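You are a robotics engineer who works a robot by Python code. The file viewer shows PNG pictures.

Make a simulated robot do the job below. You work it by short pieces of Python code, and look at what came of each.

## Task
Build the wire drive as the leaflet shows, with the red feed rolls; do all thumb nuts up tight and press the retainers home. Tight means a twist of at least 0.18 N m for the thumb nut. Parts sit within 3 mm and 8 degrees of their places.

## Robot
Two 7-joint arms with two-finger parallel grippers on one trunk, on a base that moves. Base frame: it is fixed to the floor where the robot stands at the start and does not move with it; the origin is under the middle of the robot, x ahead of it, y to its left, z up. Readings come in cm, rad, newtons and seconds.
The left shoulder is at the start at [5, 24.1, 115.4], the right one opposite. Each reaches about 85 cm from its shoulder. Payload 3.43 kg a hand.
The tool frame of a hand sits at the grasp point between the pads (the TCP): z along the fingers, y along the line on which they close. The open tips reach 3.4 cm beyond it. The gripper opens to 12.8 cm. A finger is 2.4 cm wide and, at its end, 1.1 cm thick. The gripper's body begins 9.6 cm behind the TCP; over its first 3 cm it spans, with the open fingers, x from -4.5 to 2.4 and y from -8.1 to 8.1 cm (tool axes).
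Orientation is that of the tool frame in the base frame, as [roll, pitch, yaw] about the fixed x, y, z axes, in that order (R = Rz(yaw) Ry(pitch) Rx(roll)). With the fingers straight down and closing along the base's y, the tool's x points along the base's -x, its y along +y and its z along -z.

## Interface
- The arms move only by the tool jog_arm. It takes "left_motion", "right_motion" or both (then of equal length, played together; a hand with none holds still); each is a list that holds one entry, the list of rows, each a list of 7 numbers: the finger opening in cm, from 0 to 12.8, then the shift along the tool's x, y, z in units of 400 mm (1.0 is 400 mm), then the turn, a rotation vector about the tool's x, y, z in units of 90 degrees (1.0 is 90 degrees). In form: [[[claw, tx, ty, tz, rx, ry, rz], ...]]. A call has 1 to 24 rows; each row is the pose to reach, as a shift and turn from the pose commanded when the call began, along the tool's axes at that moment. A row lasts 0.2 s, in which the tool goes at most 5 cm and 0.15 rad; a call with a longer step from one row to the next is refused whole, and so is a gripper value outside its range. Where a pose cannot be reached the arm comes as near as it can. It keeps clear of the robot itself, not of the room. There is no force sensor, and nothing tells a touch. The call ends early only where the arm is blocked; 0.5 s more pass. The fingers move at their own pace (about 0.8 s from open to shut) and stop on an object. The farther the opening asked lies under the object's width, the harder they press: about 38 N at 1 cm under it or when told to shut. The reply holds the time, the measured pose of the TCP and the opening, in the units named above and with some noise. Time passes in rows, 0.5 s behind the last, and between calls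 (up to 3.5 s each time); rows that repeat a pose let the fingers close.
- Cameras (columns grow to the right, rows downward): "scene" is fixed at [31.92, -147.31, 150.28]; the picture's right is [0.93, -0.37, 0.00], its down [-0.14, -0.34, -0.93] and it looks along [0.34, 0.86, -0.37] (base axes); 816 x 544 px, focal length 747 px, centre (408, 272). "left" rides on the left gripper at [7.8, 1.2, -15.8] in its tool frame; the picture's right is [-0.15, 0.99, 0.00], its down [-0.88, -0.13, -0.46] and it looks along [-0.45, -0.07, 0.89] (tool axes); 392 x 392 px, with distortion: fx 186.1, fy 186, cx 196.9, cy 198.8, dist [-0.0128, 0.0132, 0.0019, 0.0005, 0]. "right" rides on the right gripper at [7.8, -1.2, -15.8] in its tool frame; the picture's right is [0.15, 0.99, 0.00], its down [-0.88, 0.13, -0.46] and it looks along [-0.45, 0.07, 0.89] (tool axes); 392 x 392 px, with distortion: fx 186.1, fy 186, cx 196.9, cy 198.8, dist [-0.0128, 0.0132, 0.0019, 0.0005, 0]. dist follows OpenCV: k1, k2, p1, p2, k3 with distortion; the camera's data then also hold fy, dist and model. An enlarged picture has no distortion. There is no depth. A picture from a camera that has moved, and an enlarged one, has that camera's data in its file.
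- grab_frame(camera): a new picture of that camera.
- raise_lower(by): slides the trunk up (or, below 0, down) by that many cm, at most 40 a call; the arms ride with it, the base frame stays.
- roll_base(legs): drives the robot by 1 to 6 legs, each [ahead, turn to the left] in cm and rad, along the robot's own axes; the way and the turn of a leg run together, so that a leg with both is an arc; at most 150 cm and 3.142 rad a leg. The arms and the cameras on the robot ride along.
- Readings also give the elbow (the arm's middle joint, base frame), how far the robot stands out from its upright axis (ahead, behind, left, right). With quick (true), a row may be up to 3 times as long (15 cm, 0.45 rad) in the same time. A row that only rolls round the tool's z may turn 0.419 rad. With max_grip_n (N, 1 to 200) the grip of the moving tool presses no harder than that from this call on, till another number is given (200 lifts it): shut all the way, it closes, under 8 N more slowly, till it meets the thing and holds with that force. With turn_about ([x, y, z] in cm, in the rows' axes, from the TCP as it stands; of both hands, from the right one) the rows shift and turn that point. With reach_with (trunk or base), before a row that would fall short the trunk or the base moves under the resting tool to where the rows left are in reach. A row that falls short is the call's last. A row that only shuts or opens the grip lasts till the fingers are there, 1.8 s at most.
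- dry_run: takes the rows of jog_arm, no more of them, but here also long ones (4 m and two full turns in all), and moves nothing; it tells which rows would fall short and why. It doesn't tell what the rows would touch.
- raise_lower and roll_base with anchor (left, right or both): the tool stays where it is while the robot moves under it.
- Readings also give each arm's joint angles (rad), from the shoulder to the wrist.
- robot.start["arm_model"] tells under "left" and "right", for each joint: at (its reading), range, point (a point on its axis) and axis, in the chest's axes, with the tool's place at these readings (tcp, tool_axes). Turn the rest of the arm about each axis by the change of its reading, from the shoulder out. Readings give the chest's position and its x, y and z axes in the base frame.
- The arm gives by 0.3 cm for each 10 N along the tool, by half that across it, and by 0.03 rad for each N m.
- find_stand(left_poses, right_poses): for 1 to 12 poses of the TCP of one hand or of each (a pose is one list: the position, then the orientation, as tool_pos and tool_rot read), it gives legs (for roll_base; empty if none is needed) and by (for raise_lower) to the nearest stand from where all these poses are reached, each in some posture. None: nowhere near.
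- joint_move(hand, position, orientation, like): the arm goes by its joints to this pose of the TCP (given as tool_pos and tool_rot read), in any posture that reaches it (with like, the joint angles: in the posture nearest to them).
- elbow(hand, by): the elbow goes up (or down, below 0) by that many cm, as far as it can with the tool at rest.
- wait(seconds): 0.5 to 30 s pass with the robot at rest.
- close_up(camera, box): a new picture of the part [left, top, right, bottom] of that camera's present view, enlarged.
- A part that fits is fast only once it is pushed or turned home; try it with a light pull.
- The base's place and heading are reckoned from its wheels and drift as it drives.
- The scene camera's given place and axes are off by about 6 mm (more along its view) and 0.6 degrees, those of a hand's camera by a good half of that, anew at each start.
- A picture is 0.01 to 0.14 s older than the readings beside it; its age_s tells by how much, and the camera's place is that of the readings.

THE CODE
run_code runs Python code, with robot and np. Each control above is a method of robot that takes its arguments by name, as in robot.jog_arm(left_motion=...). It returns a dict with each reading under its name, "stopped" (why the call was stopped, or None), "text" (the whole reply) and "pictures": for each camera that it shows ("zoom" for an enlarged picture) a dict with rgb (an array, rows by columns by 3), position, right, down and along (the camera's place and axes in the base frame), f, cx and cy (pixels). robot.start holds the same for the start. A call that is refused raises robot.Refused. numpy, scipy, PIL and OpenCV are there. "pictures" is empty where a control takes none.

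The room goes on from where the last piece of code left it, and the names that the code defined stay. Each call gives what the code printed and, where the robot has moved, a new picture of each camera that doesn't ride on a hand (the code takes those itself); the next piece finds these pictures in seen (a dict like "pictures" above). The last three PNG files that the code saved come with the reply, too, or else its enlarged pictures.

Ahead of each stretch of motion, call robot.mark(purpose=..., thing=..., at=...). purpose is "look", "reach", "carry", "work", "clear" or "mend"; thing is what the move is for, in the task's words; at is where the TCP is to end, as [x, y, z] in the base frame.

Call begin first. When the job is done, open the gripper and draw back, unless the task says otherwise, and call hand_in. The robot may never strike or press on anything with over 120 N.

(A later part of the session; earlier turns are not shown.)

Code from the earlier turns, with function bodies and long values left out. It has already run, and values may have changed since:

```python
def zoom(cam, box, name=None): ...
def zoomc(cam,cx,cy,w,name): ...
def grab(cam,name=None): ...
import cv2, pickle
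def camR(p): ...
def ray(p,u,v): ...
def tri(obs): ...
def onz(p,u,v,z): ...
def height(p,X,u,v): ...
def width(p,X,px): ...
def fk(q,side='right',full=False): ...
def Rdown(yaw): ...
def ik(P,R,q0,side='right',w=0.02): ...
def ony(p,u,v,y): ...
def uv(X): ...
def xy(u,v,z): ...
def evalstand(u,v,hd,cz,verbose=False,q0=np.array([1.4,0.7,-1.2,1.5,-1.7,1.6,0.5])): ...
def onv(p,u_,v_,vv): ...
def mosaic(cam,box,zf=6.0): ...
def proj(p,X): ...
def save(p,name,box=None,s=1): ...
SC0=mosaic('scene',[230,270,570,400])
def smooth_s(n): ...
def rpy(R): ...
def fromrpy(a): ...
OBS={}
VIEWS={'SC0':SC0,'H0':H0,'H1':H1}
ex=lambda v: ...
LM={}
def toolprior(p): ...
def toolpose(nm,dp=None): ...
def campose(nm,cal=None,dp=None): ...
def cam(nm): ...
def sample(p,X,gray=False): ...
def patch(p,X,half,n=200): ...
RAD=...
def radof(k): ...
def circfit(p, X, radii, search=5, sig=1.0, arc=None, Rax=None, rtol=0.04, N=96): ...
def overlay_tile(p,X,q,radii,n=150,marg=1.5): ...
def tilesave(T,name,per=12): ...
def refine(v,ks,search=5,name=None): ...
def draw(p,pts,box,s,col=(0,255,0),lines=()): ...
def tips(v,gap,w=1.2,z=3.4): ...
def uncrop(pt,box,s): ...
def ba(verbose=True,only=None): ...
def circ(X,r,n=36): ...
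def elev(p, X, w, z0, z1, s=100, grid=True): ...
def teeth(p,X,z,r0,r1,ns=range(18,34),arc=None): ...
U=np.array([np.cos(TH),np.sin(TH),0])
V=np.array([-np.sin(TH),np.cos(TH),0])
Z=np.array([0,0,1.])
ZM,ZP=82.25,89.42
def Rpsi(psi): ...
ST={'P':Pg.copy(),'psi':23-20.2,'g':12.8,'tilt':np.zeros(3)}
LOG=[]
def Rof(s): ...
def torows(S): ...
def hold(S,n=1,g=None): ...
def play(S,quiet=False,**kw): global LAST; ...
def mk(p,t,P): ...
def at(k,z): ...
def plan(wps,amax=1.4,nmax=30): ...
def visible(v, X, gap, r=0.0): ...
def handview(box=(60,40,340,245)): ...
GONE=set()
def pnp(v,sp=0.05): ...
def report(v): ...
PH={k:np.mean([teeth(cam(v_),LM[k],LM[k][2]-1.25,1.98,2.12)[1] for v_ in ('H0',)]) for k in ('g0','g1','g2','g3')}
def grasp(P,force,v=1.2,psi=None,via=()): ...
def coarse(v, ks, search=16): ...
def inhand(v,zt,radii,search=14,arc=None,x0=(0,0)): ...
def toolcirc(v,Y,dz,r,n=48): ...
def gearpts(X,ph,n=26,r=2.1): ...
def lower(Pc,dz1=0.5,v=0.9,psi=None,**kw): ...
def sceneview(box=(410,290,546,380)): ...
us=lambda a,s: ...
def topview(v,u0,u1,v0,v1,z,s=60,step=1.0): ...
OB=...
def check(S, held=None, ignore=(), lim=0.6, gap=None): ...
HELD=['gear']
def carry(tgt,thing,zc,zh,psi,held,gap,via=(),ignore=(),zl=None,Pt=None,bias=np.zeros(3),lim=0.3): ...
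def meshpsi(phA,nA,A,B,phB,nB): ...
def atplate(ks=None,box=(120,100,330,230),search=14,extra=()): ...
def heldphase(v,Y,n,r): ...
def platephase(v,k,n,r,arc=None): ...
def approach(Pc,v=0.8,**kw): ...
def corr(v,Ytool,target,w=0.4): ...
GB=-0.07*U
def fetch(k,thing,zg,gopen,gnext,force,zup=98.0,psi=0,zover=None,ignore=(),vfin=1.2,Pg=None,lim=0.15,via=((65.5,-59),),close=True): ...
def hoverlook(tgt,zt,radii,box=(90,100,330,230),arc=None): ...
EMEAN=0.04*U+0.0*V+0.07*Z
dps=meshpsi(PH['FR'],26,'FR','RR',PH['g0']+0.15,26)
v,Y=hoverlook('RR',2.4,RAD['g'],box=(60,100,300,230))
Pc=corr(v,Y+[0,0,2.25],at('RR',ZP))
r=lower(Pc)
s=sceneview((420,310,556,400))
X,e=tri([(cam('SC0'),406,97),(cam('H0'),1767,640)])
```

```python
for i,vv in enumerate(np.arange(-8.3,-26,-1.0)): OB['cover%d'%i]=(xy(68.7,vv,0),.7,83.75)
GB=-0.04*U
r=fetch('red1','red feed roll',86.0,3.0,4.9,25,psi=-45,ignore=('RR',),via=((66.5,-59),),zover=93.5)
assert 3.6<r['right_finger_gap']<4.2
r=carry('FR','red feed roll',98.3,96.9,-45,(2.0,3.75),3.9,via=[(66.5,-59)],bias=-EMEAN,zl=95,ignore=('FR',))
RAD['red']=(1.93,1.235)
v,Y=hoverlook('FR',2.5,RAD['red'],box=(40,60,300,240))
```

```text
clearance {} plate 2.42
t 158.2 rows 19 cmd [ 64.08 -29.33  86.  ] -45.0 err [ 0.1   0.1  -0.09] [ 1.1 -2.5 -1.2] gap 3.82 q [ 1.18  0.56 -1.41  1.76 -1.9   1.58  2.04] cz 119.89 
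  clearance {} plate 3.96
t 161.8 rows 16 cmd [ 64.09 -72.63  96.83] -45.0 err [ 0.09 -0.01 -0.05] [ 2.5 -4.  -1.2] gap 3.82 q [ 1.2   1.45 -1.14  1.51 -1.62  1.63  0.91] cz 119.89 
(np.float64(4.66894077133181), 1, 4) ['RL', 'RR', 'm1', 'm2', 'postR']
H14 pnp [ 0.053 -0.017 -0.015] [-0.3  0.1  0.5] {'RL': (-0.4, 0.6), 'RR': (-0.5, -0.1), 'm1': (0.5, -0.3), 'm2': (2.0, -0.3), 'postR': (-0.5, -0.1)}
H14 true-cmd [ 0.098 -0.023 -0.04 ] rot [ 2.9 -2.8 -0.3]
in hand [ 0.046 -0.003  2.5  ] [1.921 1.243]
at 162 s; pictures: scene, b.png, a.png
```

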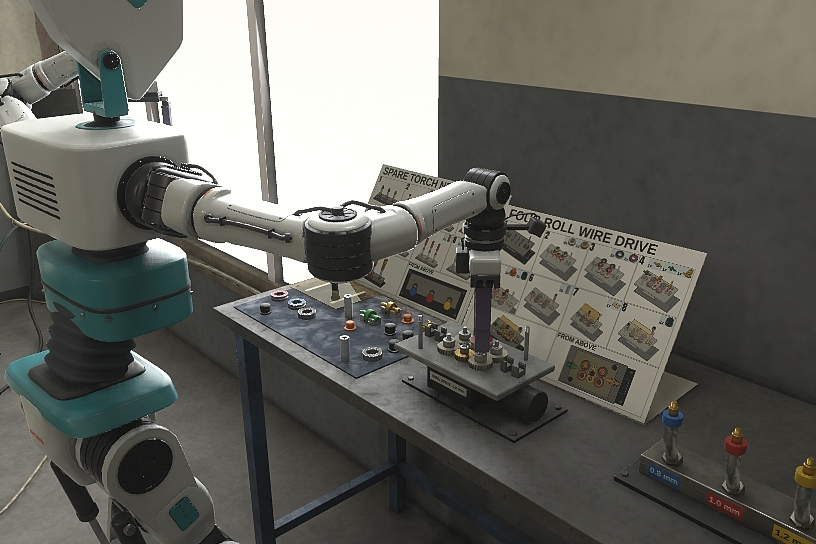

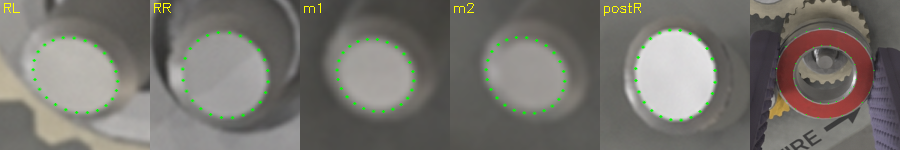

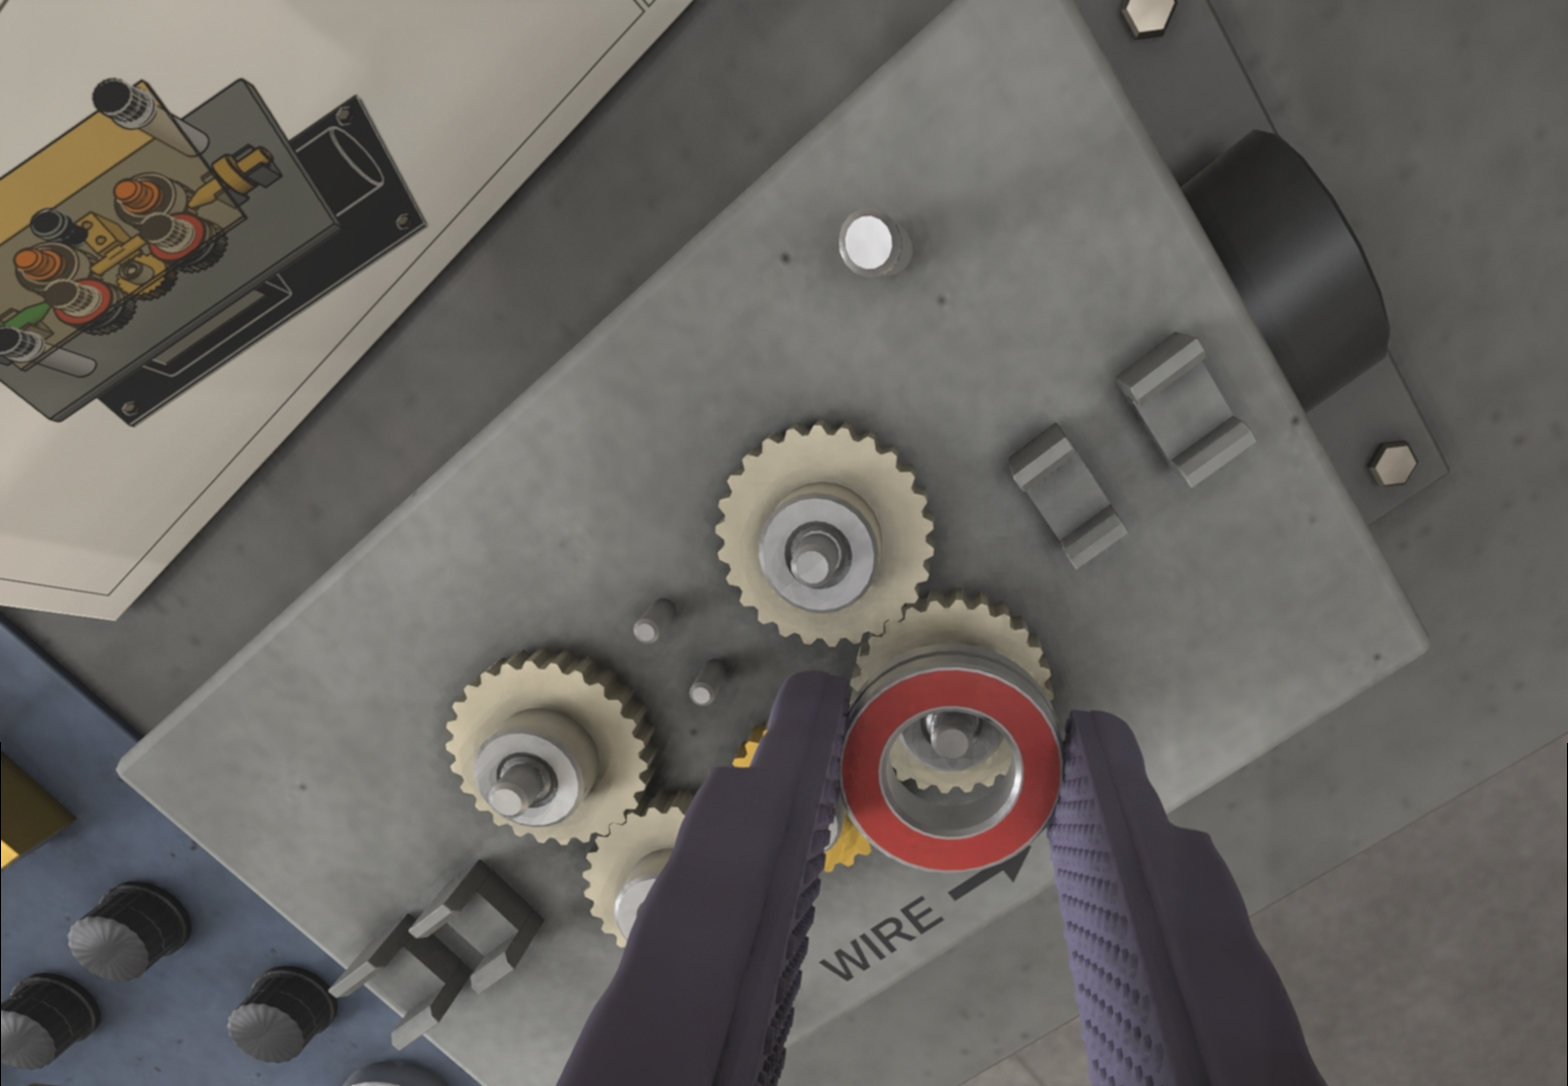

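```python
Pc=corr(v,Y+[0,0,1.25],at('FR',ZP+1.0));print(uv(Pc))
print(check(plan([dict(P=Pc)]),None,('FR',),gap=4.6,lim=1))
r=lower(Pc,v=0.7)
s=sceneview((420,310,556,400));save(VIEWS[s],'c.png',box=(100,0,700,450),s=2)
v2=handview((150,130,270,215));Y2,t,rs=inhand(v2,2.5,RAD['red']);print(Y2,rs);save(VIEWS[v2],'a.png',s=1.5)
```

```text
[ 64.026 -72.599  94.144]
  clearance {'PIN': 0.59, 'RR': 0.62} plate 1.83
0.5943704983428666
t 163.0 rows 5 cmd [ 64.03 -72.6   94.14] -45.0 err [ 0.04  0.13 -0.07] [ 1.1 -2.5 -1.2] gap 3.82 q [ 1.15  1.45 -1.17  1.51 -1.62  1.55  0.91] cz 119.89 
[-0.024 -0.008  2.5  ] [1.918 1.24 ]
at 163 s; pictures: scene, c.png, a.png
```

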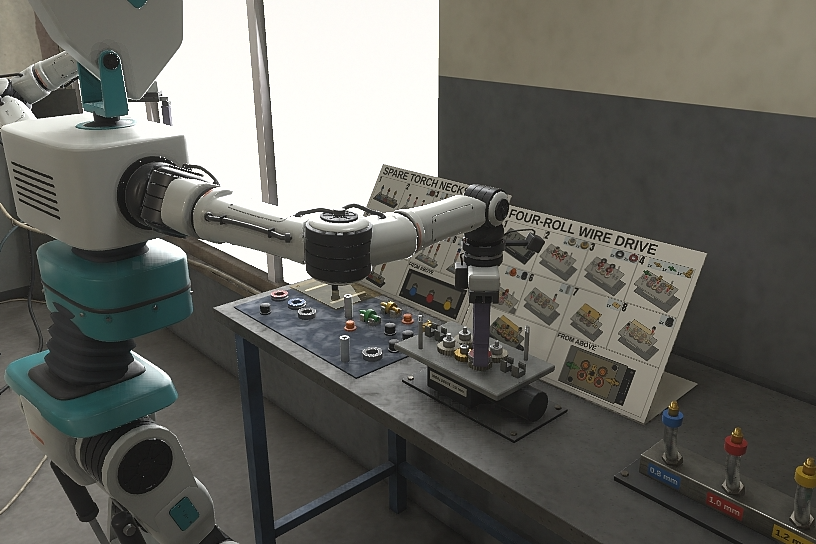

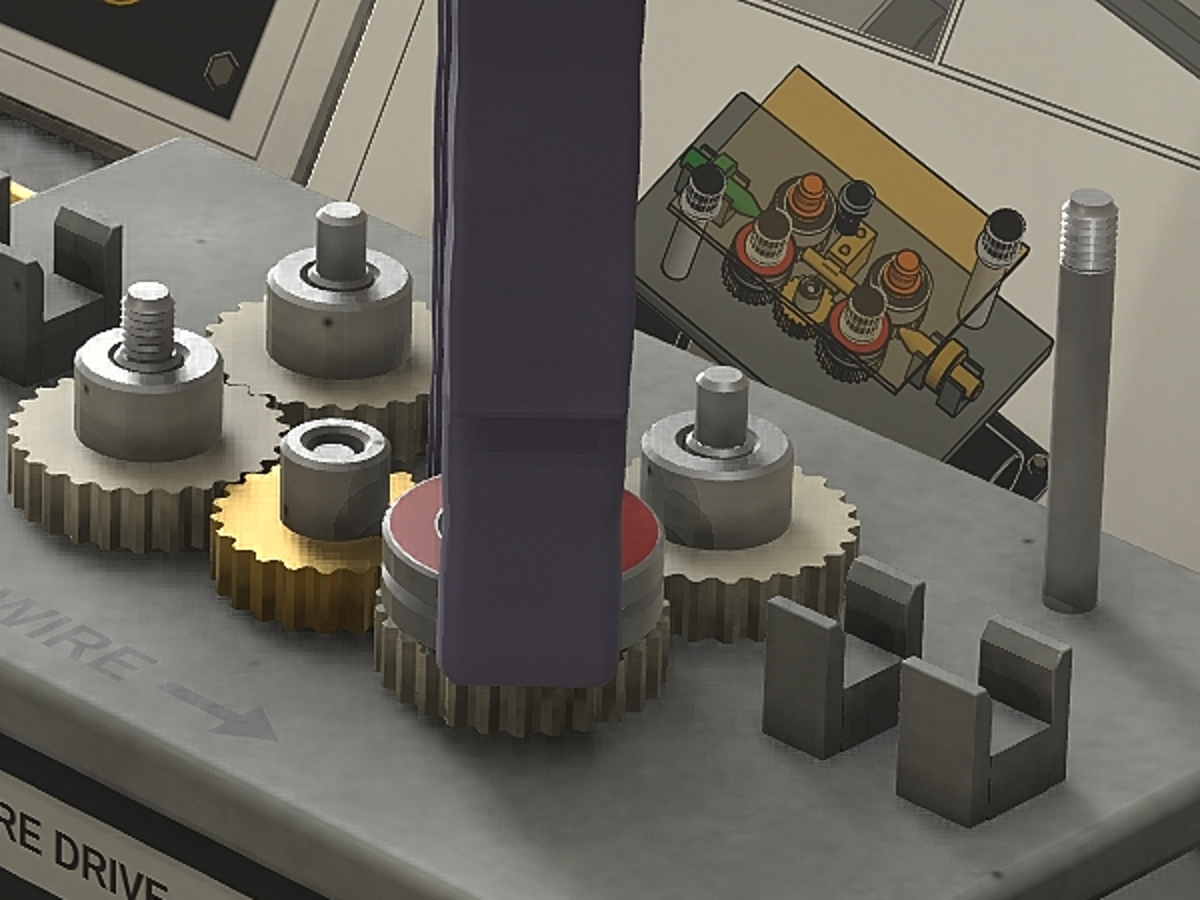

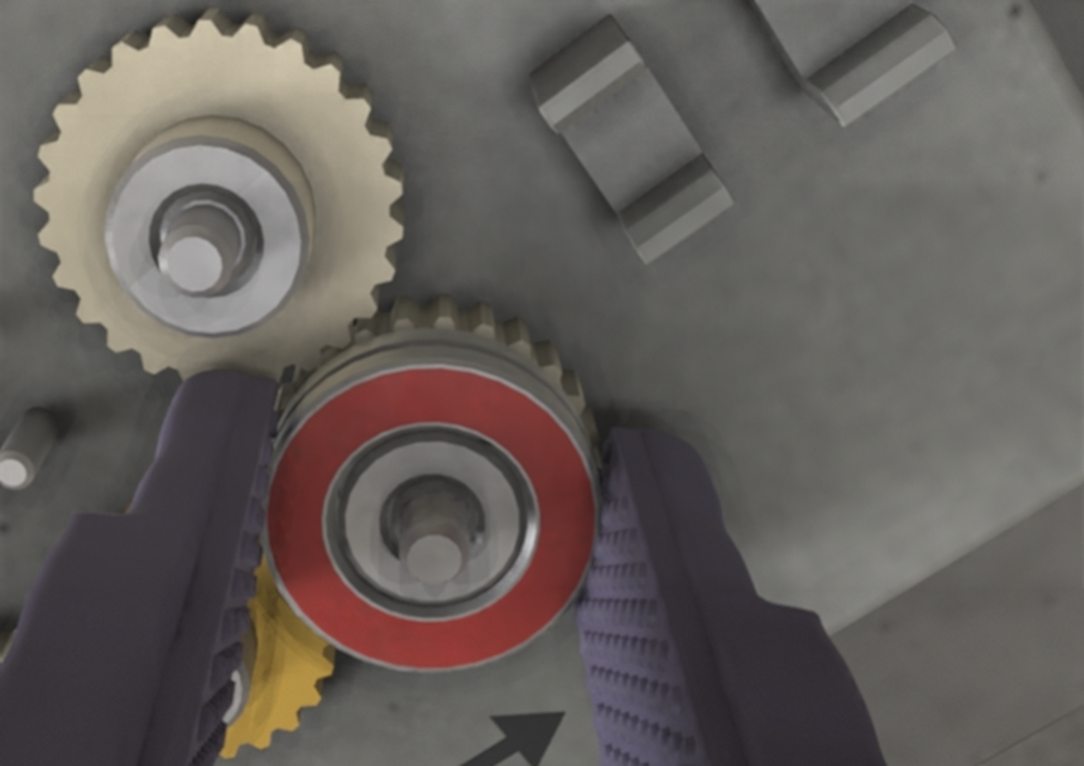

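```python
OB['FRroll']=(LM['FR'],2.0,91.67)
r=fetch('red0','red feed roll',86.0,4.6,4.9,25,psi=35,ignore=('FR','FRroll'),via=((66.5,-59),),zover=93.5)
assert 3.6<r['right_finger_gap']<4.2
r=carry('FL','red feed roll',98.3,96.9,45,(2.0,3.75),3.9,via=[(67,-58)],bias=-EMEAN,zl=95,ignore=('FL',))
v,Y=hoverlook('FL',2.5,RAD['red'],box=(110,60,370,240))
```

```text
clearance {'PIN': 0.57} plate 1.83
t 169.2 rows 23 cmd [63.86 -9.66 86.  ] 35.0 err [-0.03  0.05  0.06] [ 1.1 -0.5 -0.4] gap 3.82 q [ 1.28 -0.05 -1.51  1.24 -1.86  1.54  0.75] cz 119.58 
  clearance {} plate 3.96
t 173.5 rows 19 cmd [ 64.1  -65.02  96.83] 45.0 err [ 0.08  0.1  -0.  ] [-2.5  0.3  0. ] gap 3.82 q [ 1.29  1.41 -1.23  1.72 -1.61  1.64 -0.41] cz 119.58 
(np.float64(4.347727424693488), 2, 2) ['RL', 'RR', 'm1', 'm2', 'postL', 'postR']
H17 pnp [-0.011  0.042 -0.037] [-0. -0. -0.] {'RL': (-1.5, -1.6), 'RR': (0.2, 0.2), 'm1': (-0.2, -0.1), 'm2': (0.1, 0.1), 'postL': (0.8, 0.2), 'postR': (-0.1, 0.5)}
H17 true-cmd [ 0.028  0.095 -0.037] rot [-2.   2.  -0.6]
in hand [0.146 0.025 2.5  ] [1.923 1.244]
at 173 s; pictures: scene, b.png, a.png
```

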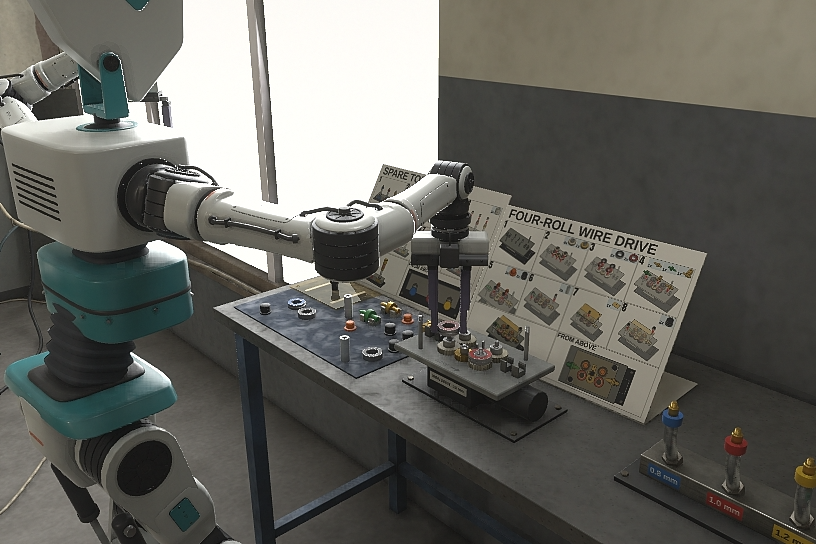

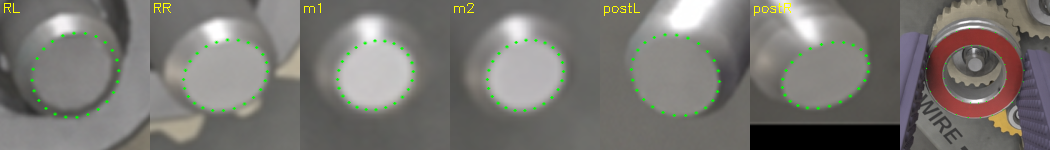

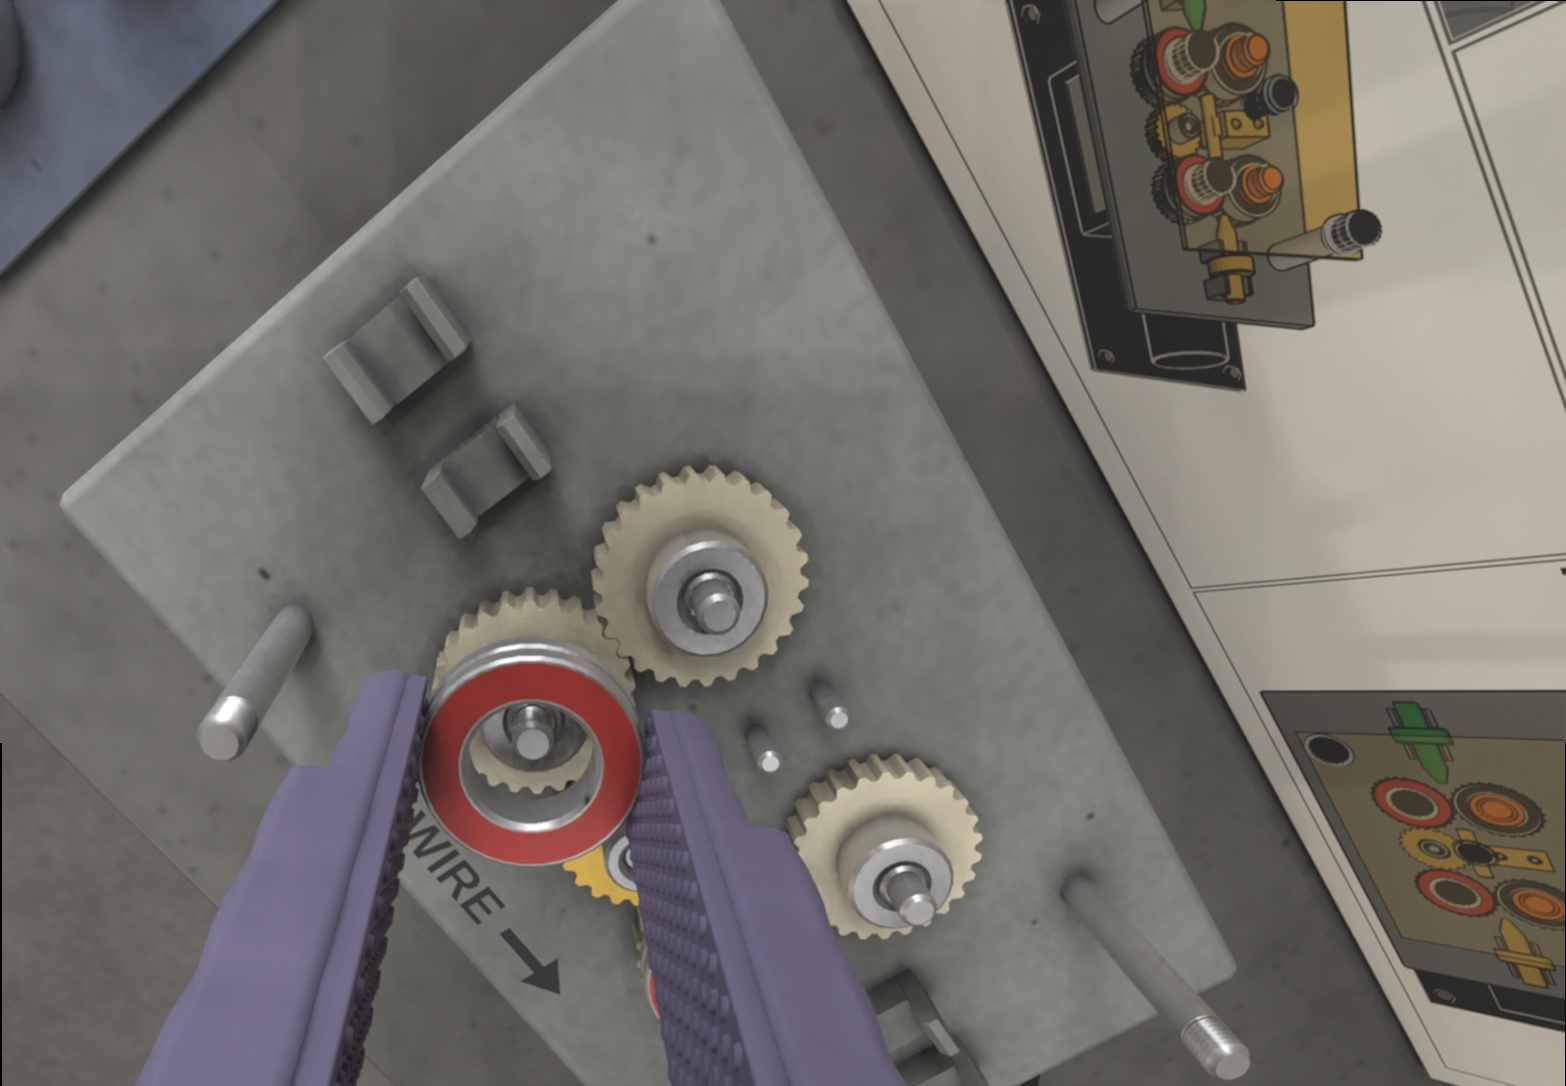

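```python
EMEAN=0.05*U+0.02*V+0.02*Z
Pc=corr(v,Y+[0,0,1.25],at('FL',ZP+1.0));print(uv(Pc))
print(check(plan([dict(P=Pc)]),None,('FL',),gap=4.6,lim=1))
r=lower(Pc,v=0.7)
s=sceneview((410,310,546,400));save(VIEWS[s],'c.png',box=(0,0,700,450),s=2)
v2=handview((150,130,270,215));Y2,t,rs=inhand(v2,2.5,RAD['red']);print(Y2,rs);save(VIEWS[v2],'a.png',s=1.5)
```

```text
[ 63.981 -65.143  94.173]
  clearance {'PIN': 0.5, 'postL': 0.52, 'RL': 0.58} plate 1.65
0.49536059499899965
t 174.9 rows 5 cmd [ 63.98 -65.14  94.17] 45.0 err [0.1  0.09 0.12] [-4.  -1.1  0. ] gap 3.82 q [ 1.24  1.41 -1.25  1.72 -1.62  1.57 -0.41] cz 119.58 
[0.125 0.026 2.5  ] [1.931 1.239]
at 175 s; pictures: scene, c.png, a.png
```

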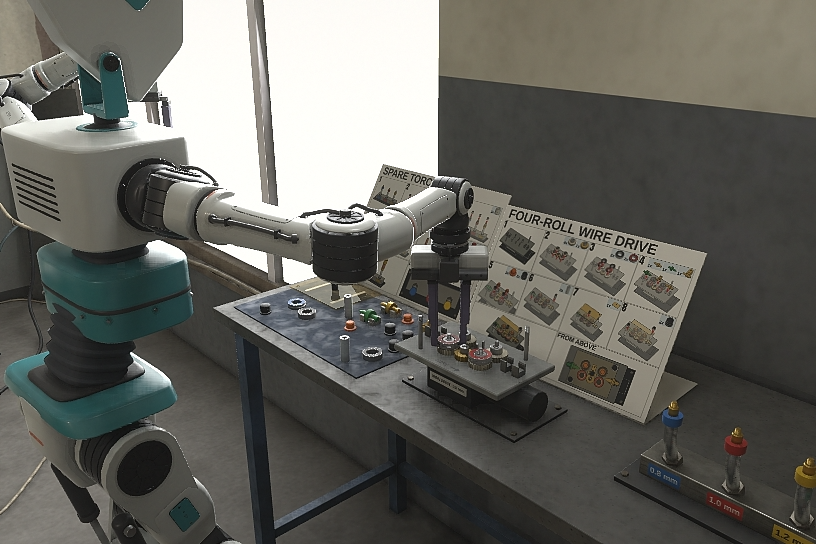

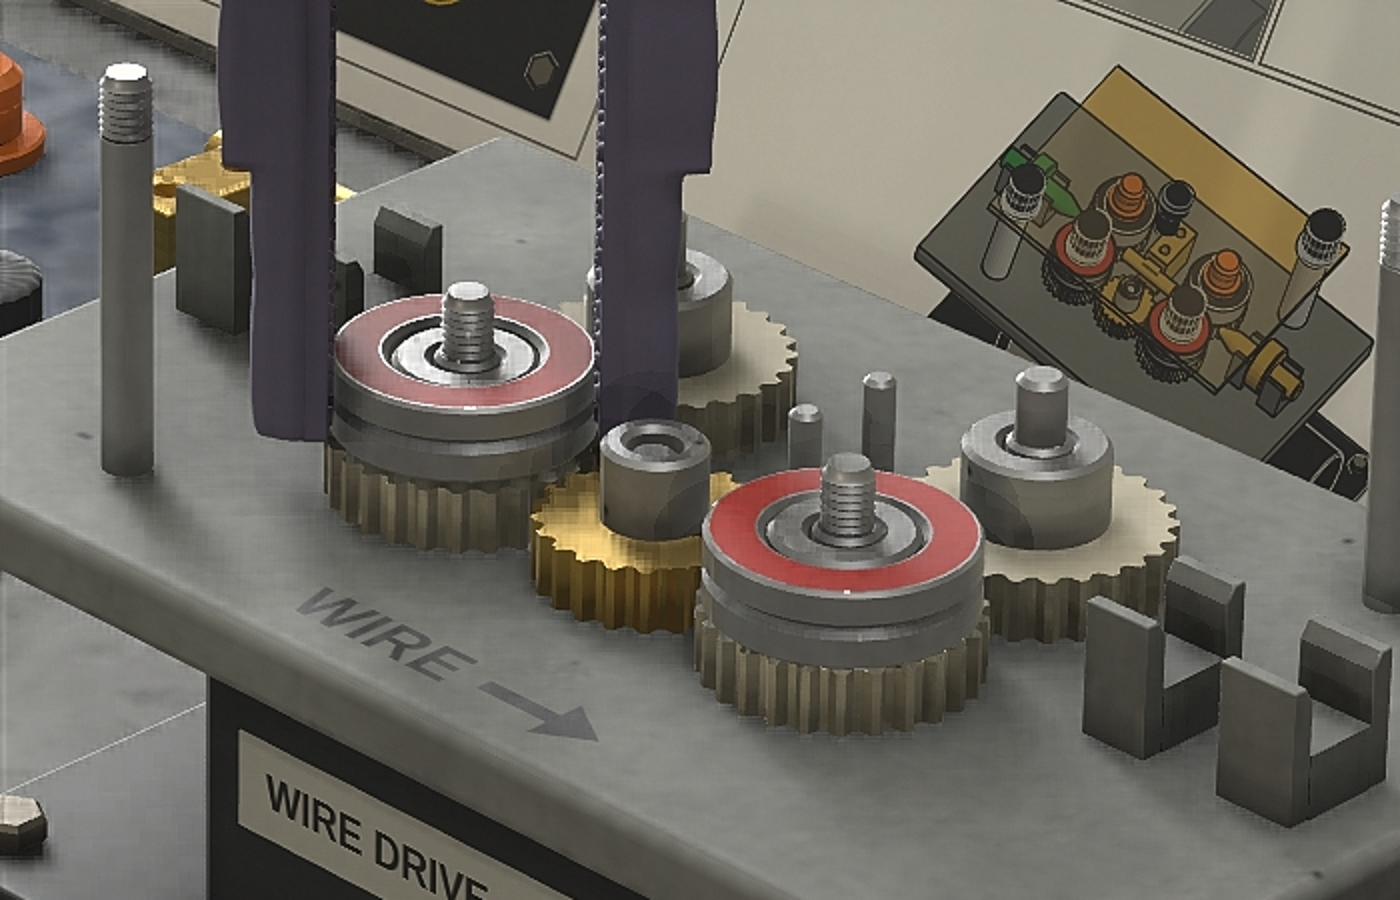

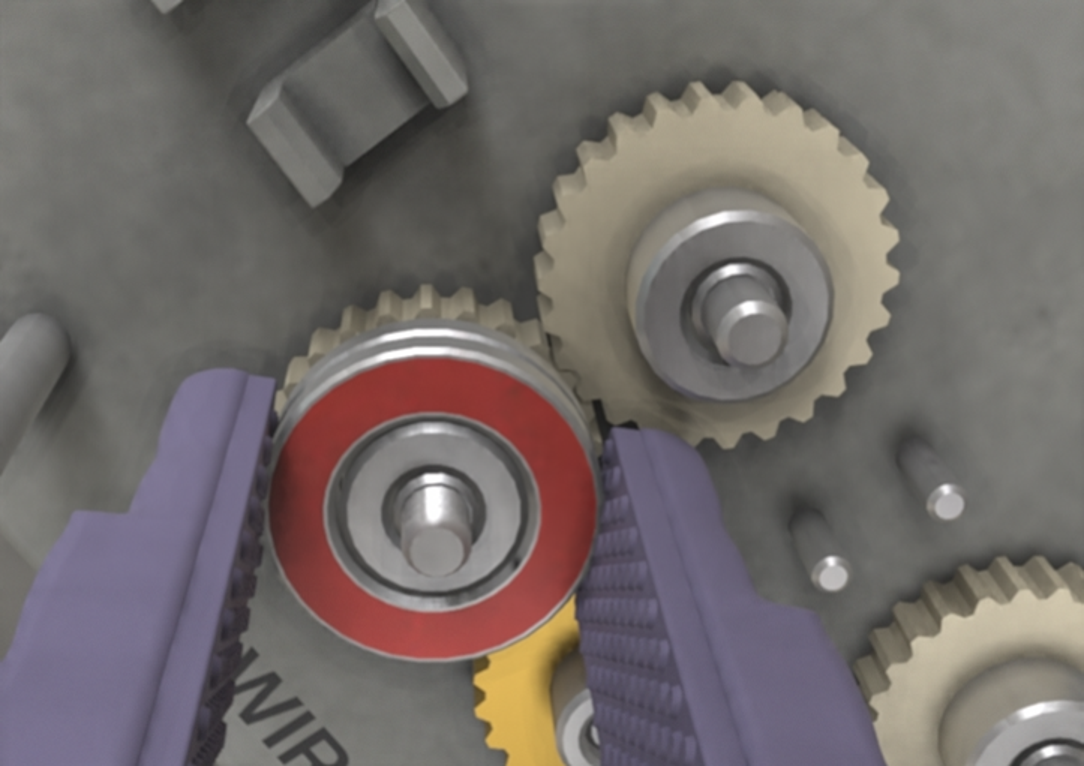

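```python
OB['FLroll']=(LM['FL'],2.0,91.67)
for k in list(OB):
    if k.startswith('fork'): OB.pop(k)
for i,(va,vb) in enumerate([(-57.65,-59.0),(-60.3,-61.45),(-76.27,-77.45),(-78.72,-80.1)]):
    for j,uu in enumerate((65.36,66.96)):
        for m_,vv in enumerate(np.linspace(va-.2,vb+.2,4)): OB['fork%d%d%d'%(i,j,m_)]=(xy(uu,vv,0),.22,91.45)
def clear_at(P,psi,g,ignore=(),th0=1.2):
    R=Rpsi(psi);out={}
    for k,(X,r,zt) in OB.items():
        if k in GONE or k in ignore or k.startswith('plate'): continue
        d=R.T@(np.r_[X[:2],P[2]]-P);c=[]
        for th,zb in ((th0,P[2]-3.4),(1.8,P[2]+0.8)):
            h=np.hypot(max(abs(d[0])-1.2,0),max(abs(abs(d[1])-(g+th)/2)-th/2,0))-r;c.append(max(h,zb-zt))
        out[k]=min(c)
    return [(k,round(float(a),2)) for k,a in sorted(out.items(),key=lambda a:a[1])[:3]]
for k in ('RL','RR'):
    for psi in range(-30,31,10): print(k,psi,clear_at(at(k,94.5),psi,4.4,(k,)))
for k in ('grey0','grey1'):
    for psi in (-40,-20,0,20,40): print(k,psi,clear_at(at(k,86.15),psi,4.9,(k,)))
```

```text
RL -30 [('m1', 0.12), ('FLroll', 0.34), ('m2', 1.12)]
RL -20 [('m1', 0.26), ('m2', 0.57), ('FLroll', 0.76)]
RL -10 [('m2', 0.1), ('m1', 0.29), ('fork113', 0.48)]
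RL 0 [('fork113', 0.15), ('m1', 0.2), ('m2', 0.22)]
RL 10 [('m1', 0.15), ('m2', 0.29), ('fork113', 0.3)]
RL 20 [('m2', 0.24), ('fork113', 0.35), ('fork112', 0.58)]
RL 30 [('m2', 0.1), ('fork113', 0.27), ('FLroll', 0.35)]
RR -30 [('m2', 0.1), ('FRroll', 0.35), ('fork210', 0.36)]
RR -20 [('m2', 0.11), ('fork210', 0.44), ('m1', 0.65)]
RR -10 [('m1', 0.1), ('m2', 0.15), ('fork210', 0.4)]
RR 0 [('m1', 0.1), ('m2', 0.1), ('fork210', 0.24)]
RR 10 [('m2', 0.1), ('m1', 0.19), ('fork210', 0.53)]
RR 20 [('m1', 0.17), ('m2', 0.51), ('postR', 0.57)]
RR 30 [('m1', 0.1), ('FRroll', 0.36), ('postR', 0.7)]
grey0 -40 [('blue', 0.43), ('cover12', 1.92), ('cover11', 2.1)]
grey0 -20 [('blue', 0.43), ('cover11', 2.81), ('cover10', 2.95)]
grey0 0 [('blue', 0.35), ('cover10', 3.99), ('cover11', 3.99)]
grey0 20 [('blue', 0.59), ('cover17', 2.81), ('cover16', 2.96)]
grey0 40 [('blue', 1.66), ('cover16', 1.92), ('cover17', 2.1)]
grey1 -40 [('nut3', 1.83), ('sp1', 3.35), ('nut2', 5.13)]
grey1 -20 [('nut3', 2.74), ('sp1', 3.6), ('nut1', 5.89)]
grey1 0 [('sp1', 2.69), ('nut3', 2.99), ('fork000', 6.97)]
grey1 20 [('sp1', 1.55), ('nut3', 2.07), ('nut2', 6.9)]
grey1 40 [('sp1', 0.24), ('nut3', 0.99), ('nut2', 5.56)]
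at 175 s; pictures: none, as the robot has not moved
```

```python
RAD['grey']=(1.93,1.235)
r=fetch('grey0','grey pressure roll',86.25,4.6,4.8,25,psi=30,ignore=('FL','FLroll'),via=((66.5,-59),),zover=93.5)
assert 3.6<r['right_finger_gap']<4.2
r=carry('RR','grey pressure roll',98.5,97.1,15,(2.0,4.0),3.9,via=[(67,-58)],bias=-EMEAN,zl=95,ignore=('RR',))
v,Y=hoverlook('RR',2.75,RAD['grey'],box=(60,90,300,240))
```

```text
clearance {'postL': 0.32, 'PIN': 0.5} plate 1.65
t 180.1 rows 19 cmd [ 62.77 -22.3   86.25] 30.0 err [-0.05  0.07 -0.01] [ 2.4 -0.9 -1.2] gap 3.94 q [ 1.23  0.36 -1.46  1.68 -1.89  1.59  0.85] cz 119.55 
  clearance {} plate 3.96
t 183.9 rows 17 cmd [ 68.18 -72.63  97.08] 15.0 err [ 0.01 -0.17  0.17] [ 4.  -1.   3.6] gap 3.9 q [ 1.32  1.32 -1.22  1.33 -1.66  1.66 -0.19] cz 120.05 
(np.float64(3.7993862952925523), 0, -4) ['FL', 'FR', 'RL', 'm1', 'm2', 'postL', 'postR']
H20 pnp [-0.044 -0.036  0.064] [-0.1  0.1 -0.1] {'FL': (-0.3, -0.1), 'FR': (0.2, 1.0), 'RL': (-0.4, 0.1), 'm1': (1.3, -0.4), 'm2': (0.3, 0.0), 'postL': (-0.2, -0.0), 'postR': (-0.4, 0.0)}
H20 true-cmd [-0.039 -0.122  0.149] rot [ 2.  -0.2  2.4]
in hand [-0.056 -0.007  2.75 ] [1.89  1.262]
at 184 s; pictures: scene, b.png, a.png
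```

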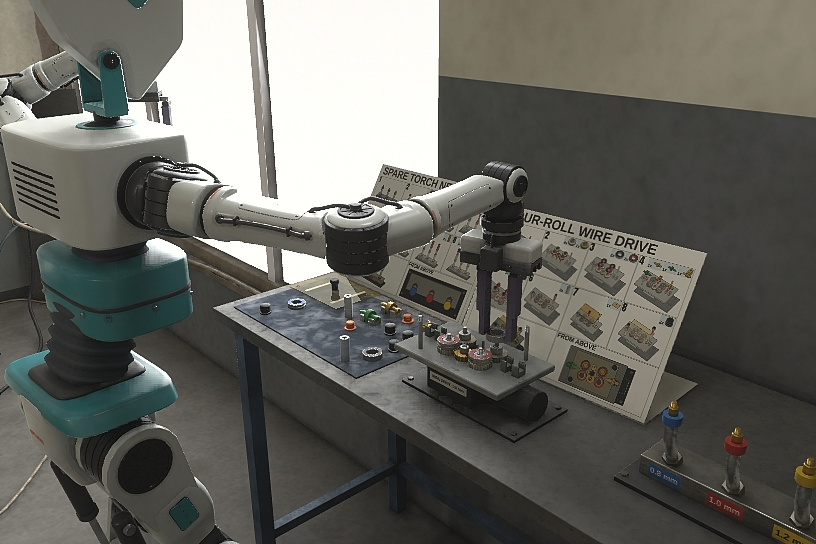

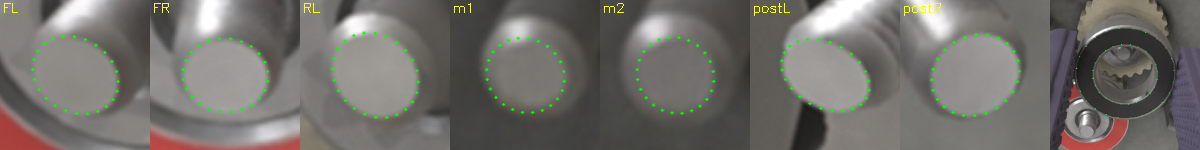

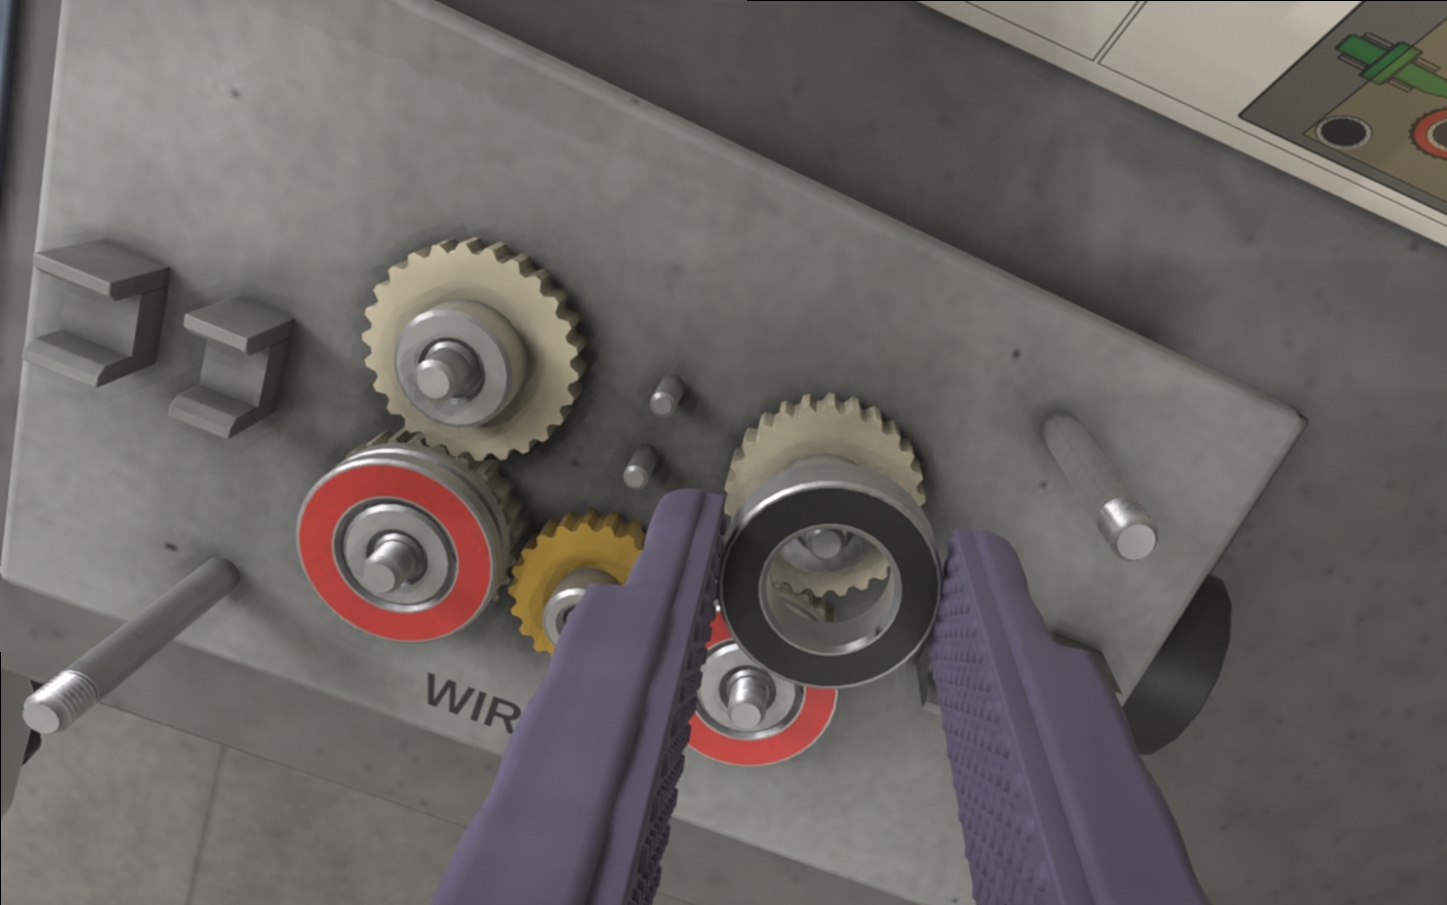

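```python
def sidecheck(v,Y,circles,name='c.png',box=None,s_=4,extra=(),hw=110):
    P,R=toolpose(v);X=P+R@Y;q0=proj(cam('SC0'),X);q=(q0-[SC0['cx'],SC0['cy']])/6+[408,272]
    s=sceneview((q[0]-68,q[1]-45,q[0]+68,q[1]+45));p=cam(s);q=proj(p,X)
    im=draw(p,[a for dz,r in circles for a in toolcirc(v,Y,dz,r,24)]+list(extra),[q[0]-hw,q[1]-70,q[0]+hw,q[1]+130],s_);save(im,name);return s
s=sidecheck(v,Y,[(0,1.92),(1.2,2.0)])
```

```text
at 184 s; pictures: c.png
```

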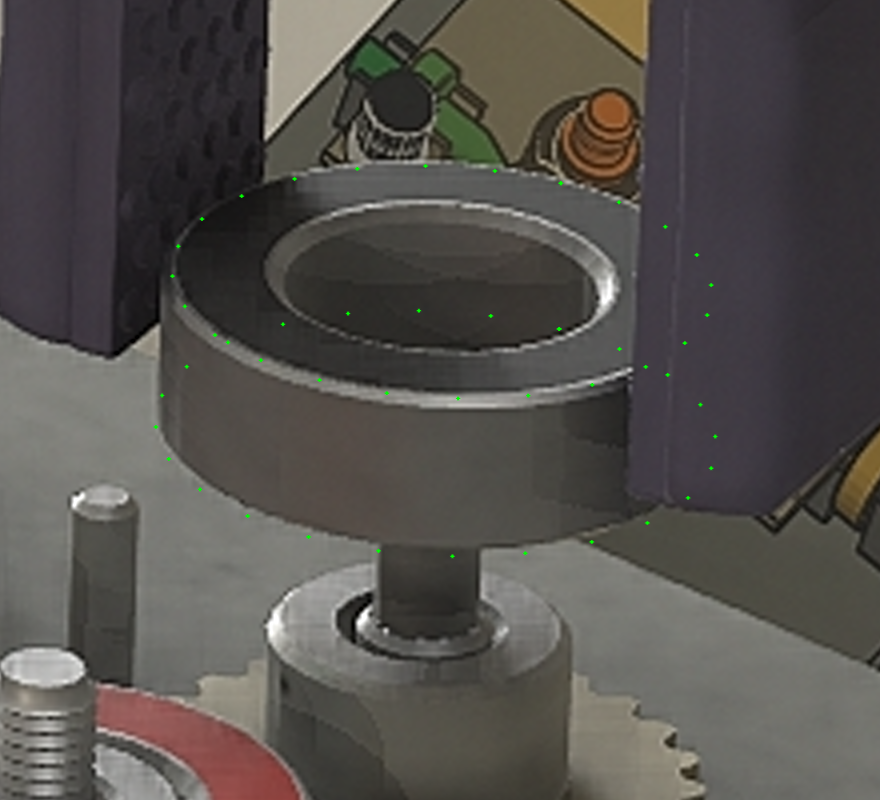

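```python
Pc=corr(v,Y+[0,0,1.25],at('RR',ZP+1.0+0.08)+0.01*U+0.02*V);print(uv(Pc),clear_at(Pc,15,4.4,('RR',)))
r=lower(Pc,v=0.6)
s=sceneview((420,310,556,400));save(VIEWS[s],'c.png',box=(100,50,700,450),s=2)
v2=handview((150,130,270,215));Y2,t,rs=inhand(v2,2.75,RAD['grey']);print(Y2,rs);save(VIEWS[v2],'a.png',s=1.5)
```

```text
[ 68.284 -72.557  94.428] [('m2', 0.16), ('m1', 0.16), ('postR', 0.67)]
t 185.5 rows 6 cmd [ 68.28 -72.56  94.43] 15.0 err [-0.05 -0.06  0.  ] [ 4.  -1.   3.6] gap 3.9 q [ 1.26  1.31 -1.23  1.33 -1.65  1.59 -0.18] cz 120.05 
[-0.092 -0.036  2.75 ] [1.926 1.226]
at 185 s; pictures: scene, c.png, a.png
```

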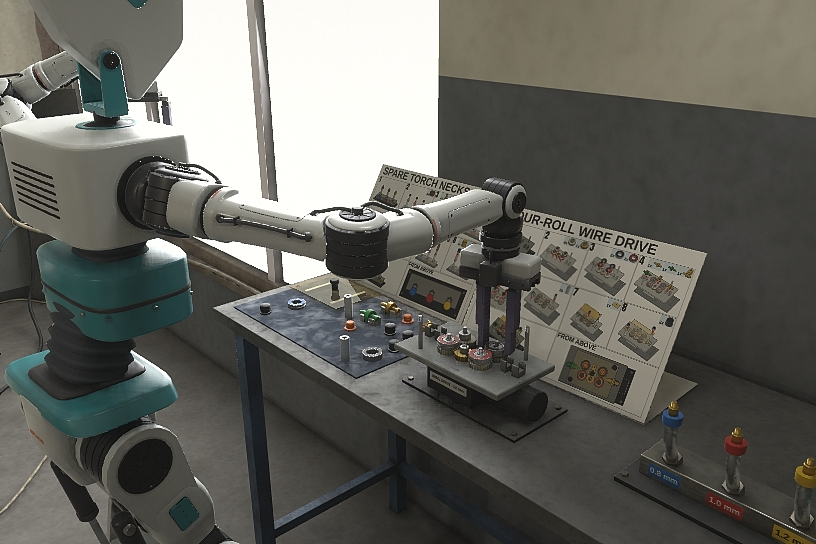

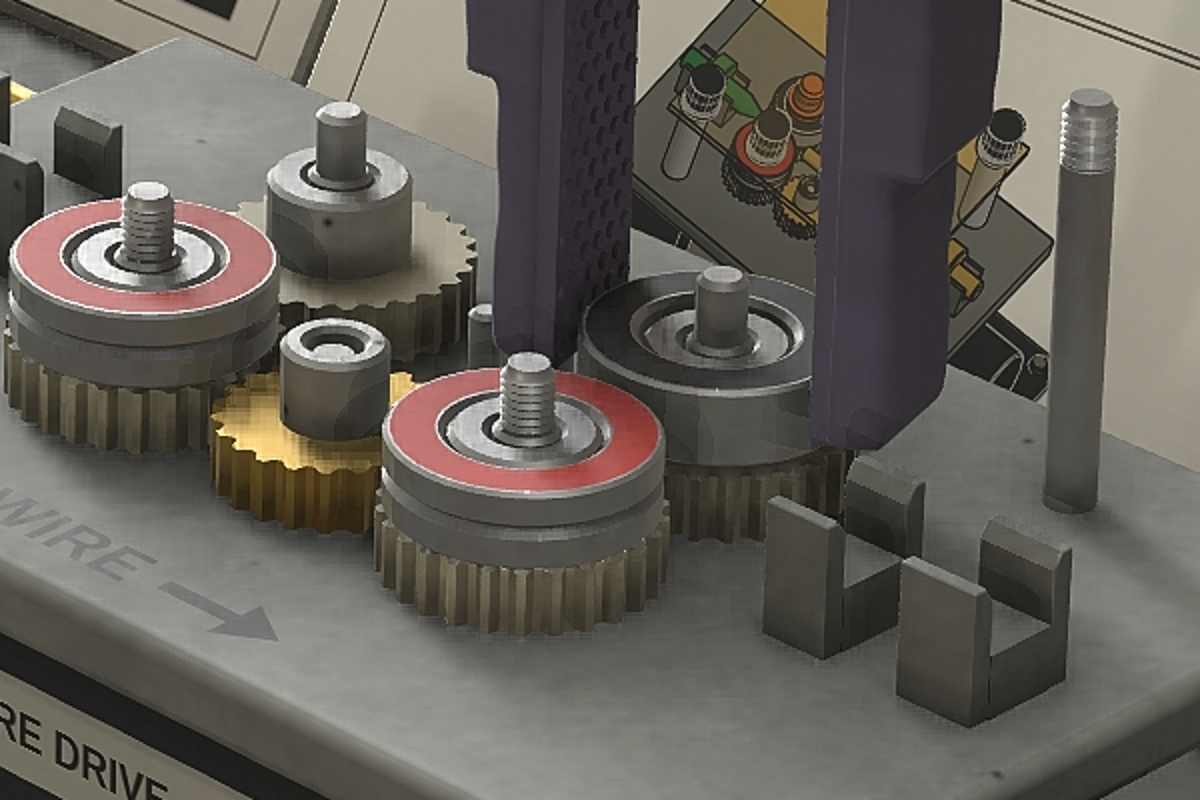

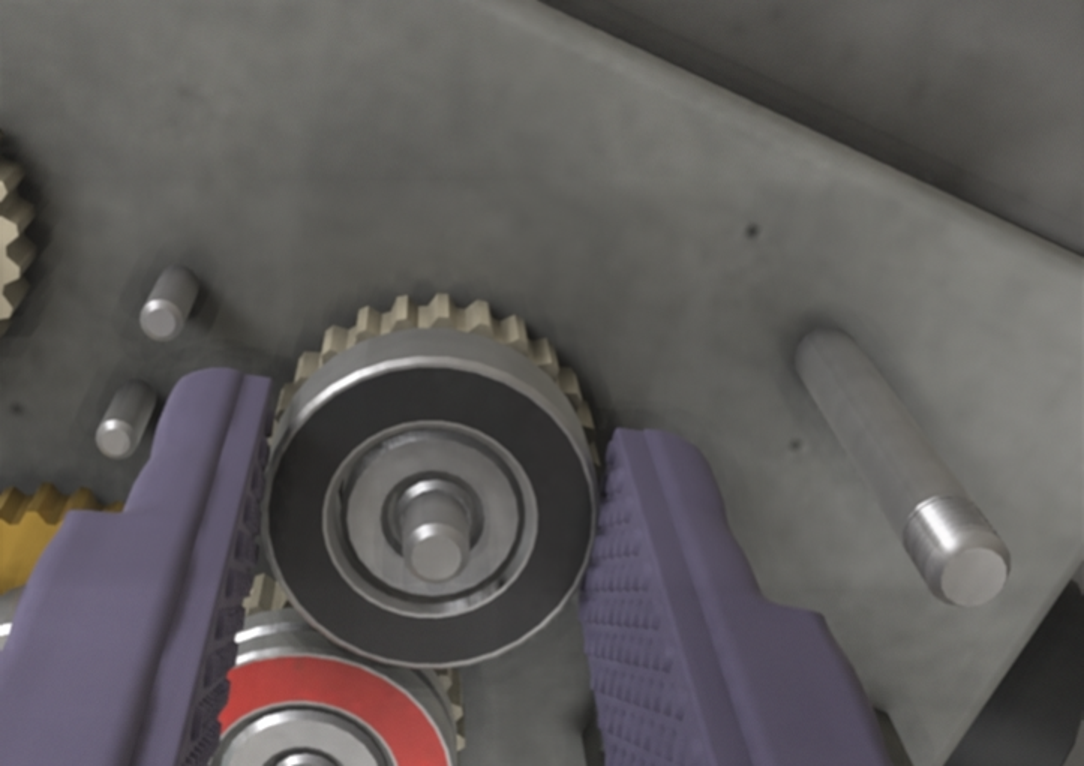

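```python
OB['RRroll']=(LM['RR'],2.0,91.67)
r=fetch('grey1','grey pressure roll',86.25,4.45,4.9,25,psi=-10,ignore=('RR','RRroll'),via=((67.0,-59),),zover=95.5,lim=0.03)
assert 3.6<r['right_finger_gap']<4.2
r=carry('RL','grey pressure roll',98.3,97.1,-15,(2.0,4.0),3.9,via=[(67,-54)],bias=-EMEAN,zl=96.5,ignore=('RL',))
v,Y=hoverlook('RL',2.75,RAD['grey'],box=(110,90,350,240))
s=sidecheck(v,Y,[(0,1.92),(1.2,2.0)])
```

```text
clearance {'m2': 0.16, 'm1': 0.18} plate 1.91
t 191.0 rows 16 cmd [ 61.02 -47.11  86.25] -10.0 err [ 0.08 -0.18  0.07] [1.9 1.7 4. ] gap 3.88 q [ 1.09  1.12 -1.34  2.   -1.84  1.47  1.12] cz 120.06 
  clearance {} plate 3.96
t 193.7 rows 11 cmd [ 68.17 -65.03  97.08] -15.0 err [ 0.08 -0.    0.11] [-2.4  4.8  4.3] gap 3.88 q [ 1.28  1.27 -1.18  1.53 -1.66  1.68  0.58] cz 120.04 
(np.float64(4.175145595685427), -6, -4) ['FL', 'FR', 'RR', 'm2', 'postR']
H24 pnp [-0.052 -0.077  0.081] [-0.2  0.1 -0.1] {'FL': (-0.1, 0.4), 'FR': (0.4, 0.5), 'RR': (-0.8, -1.4), 'm2': (0.4, 0.0), 'postR': (0.2, 0.4)}
H24 true-cmd [-0.013 -0.08   0.136] rot [-2.3  4.8  3.4]
in hand [-0.005  0.007  2.75 ] [1.903 1.236]
at 194 s; pictures: scene, b.png, a.png, c.png
```

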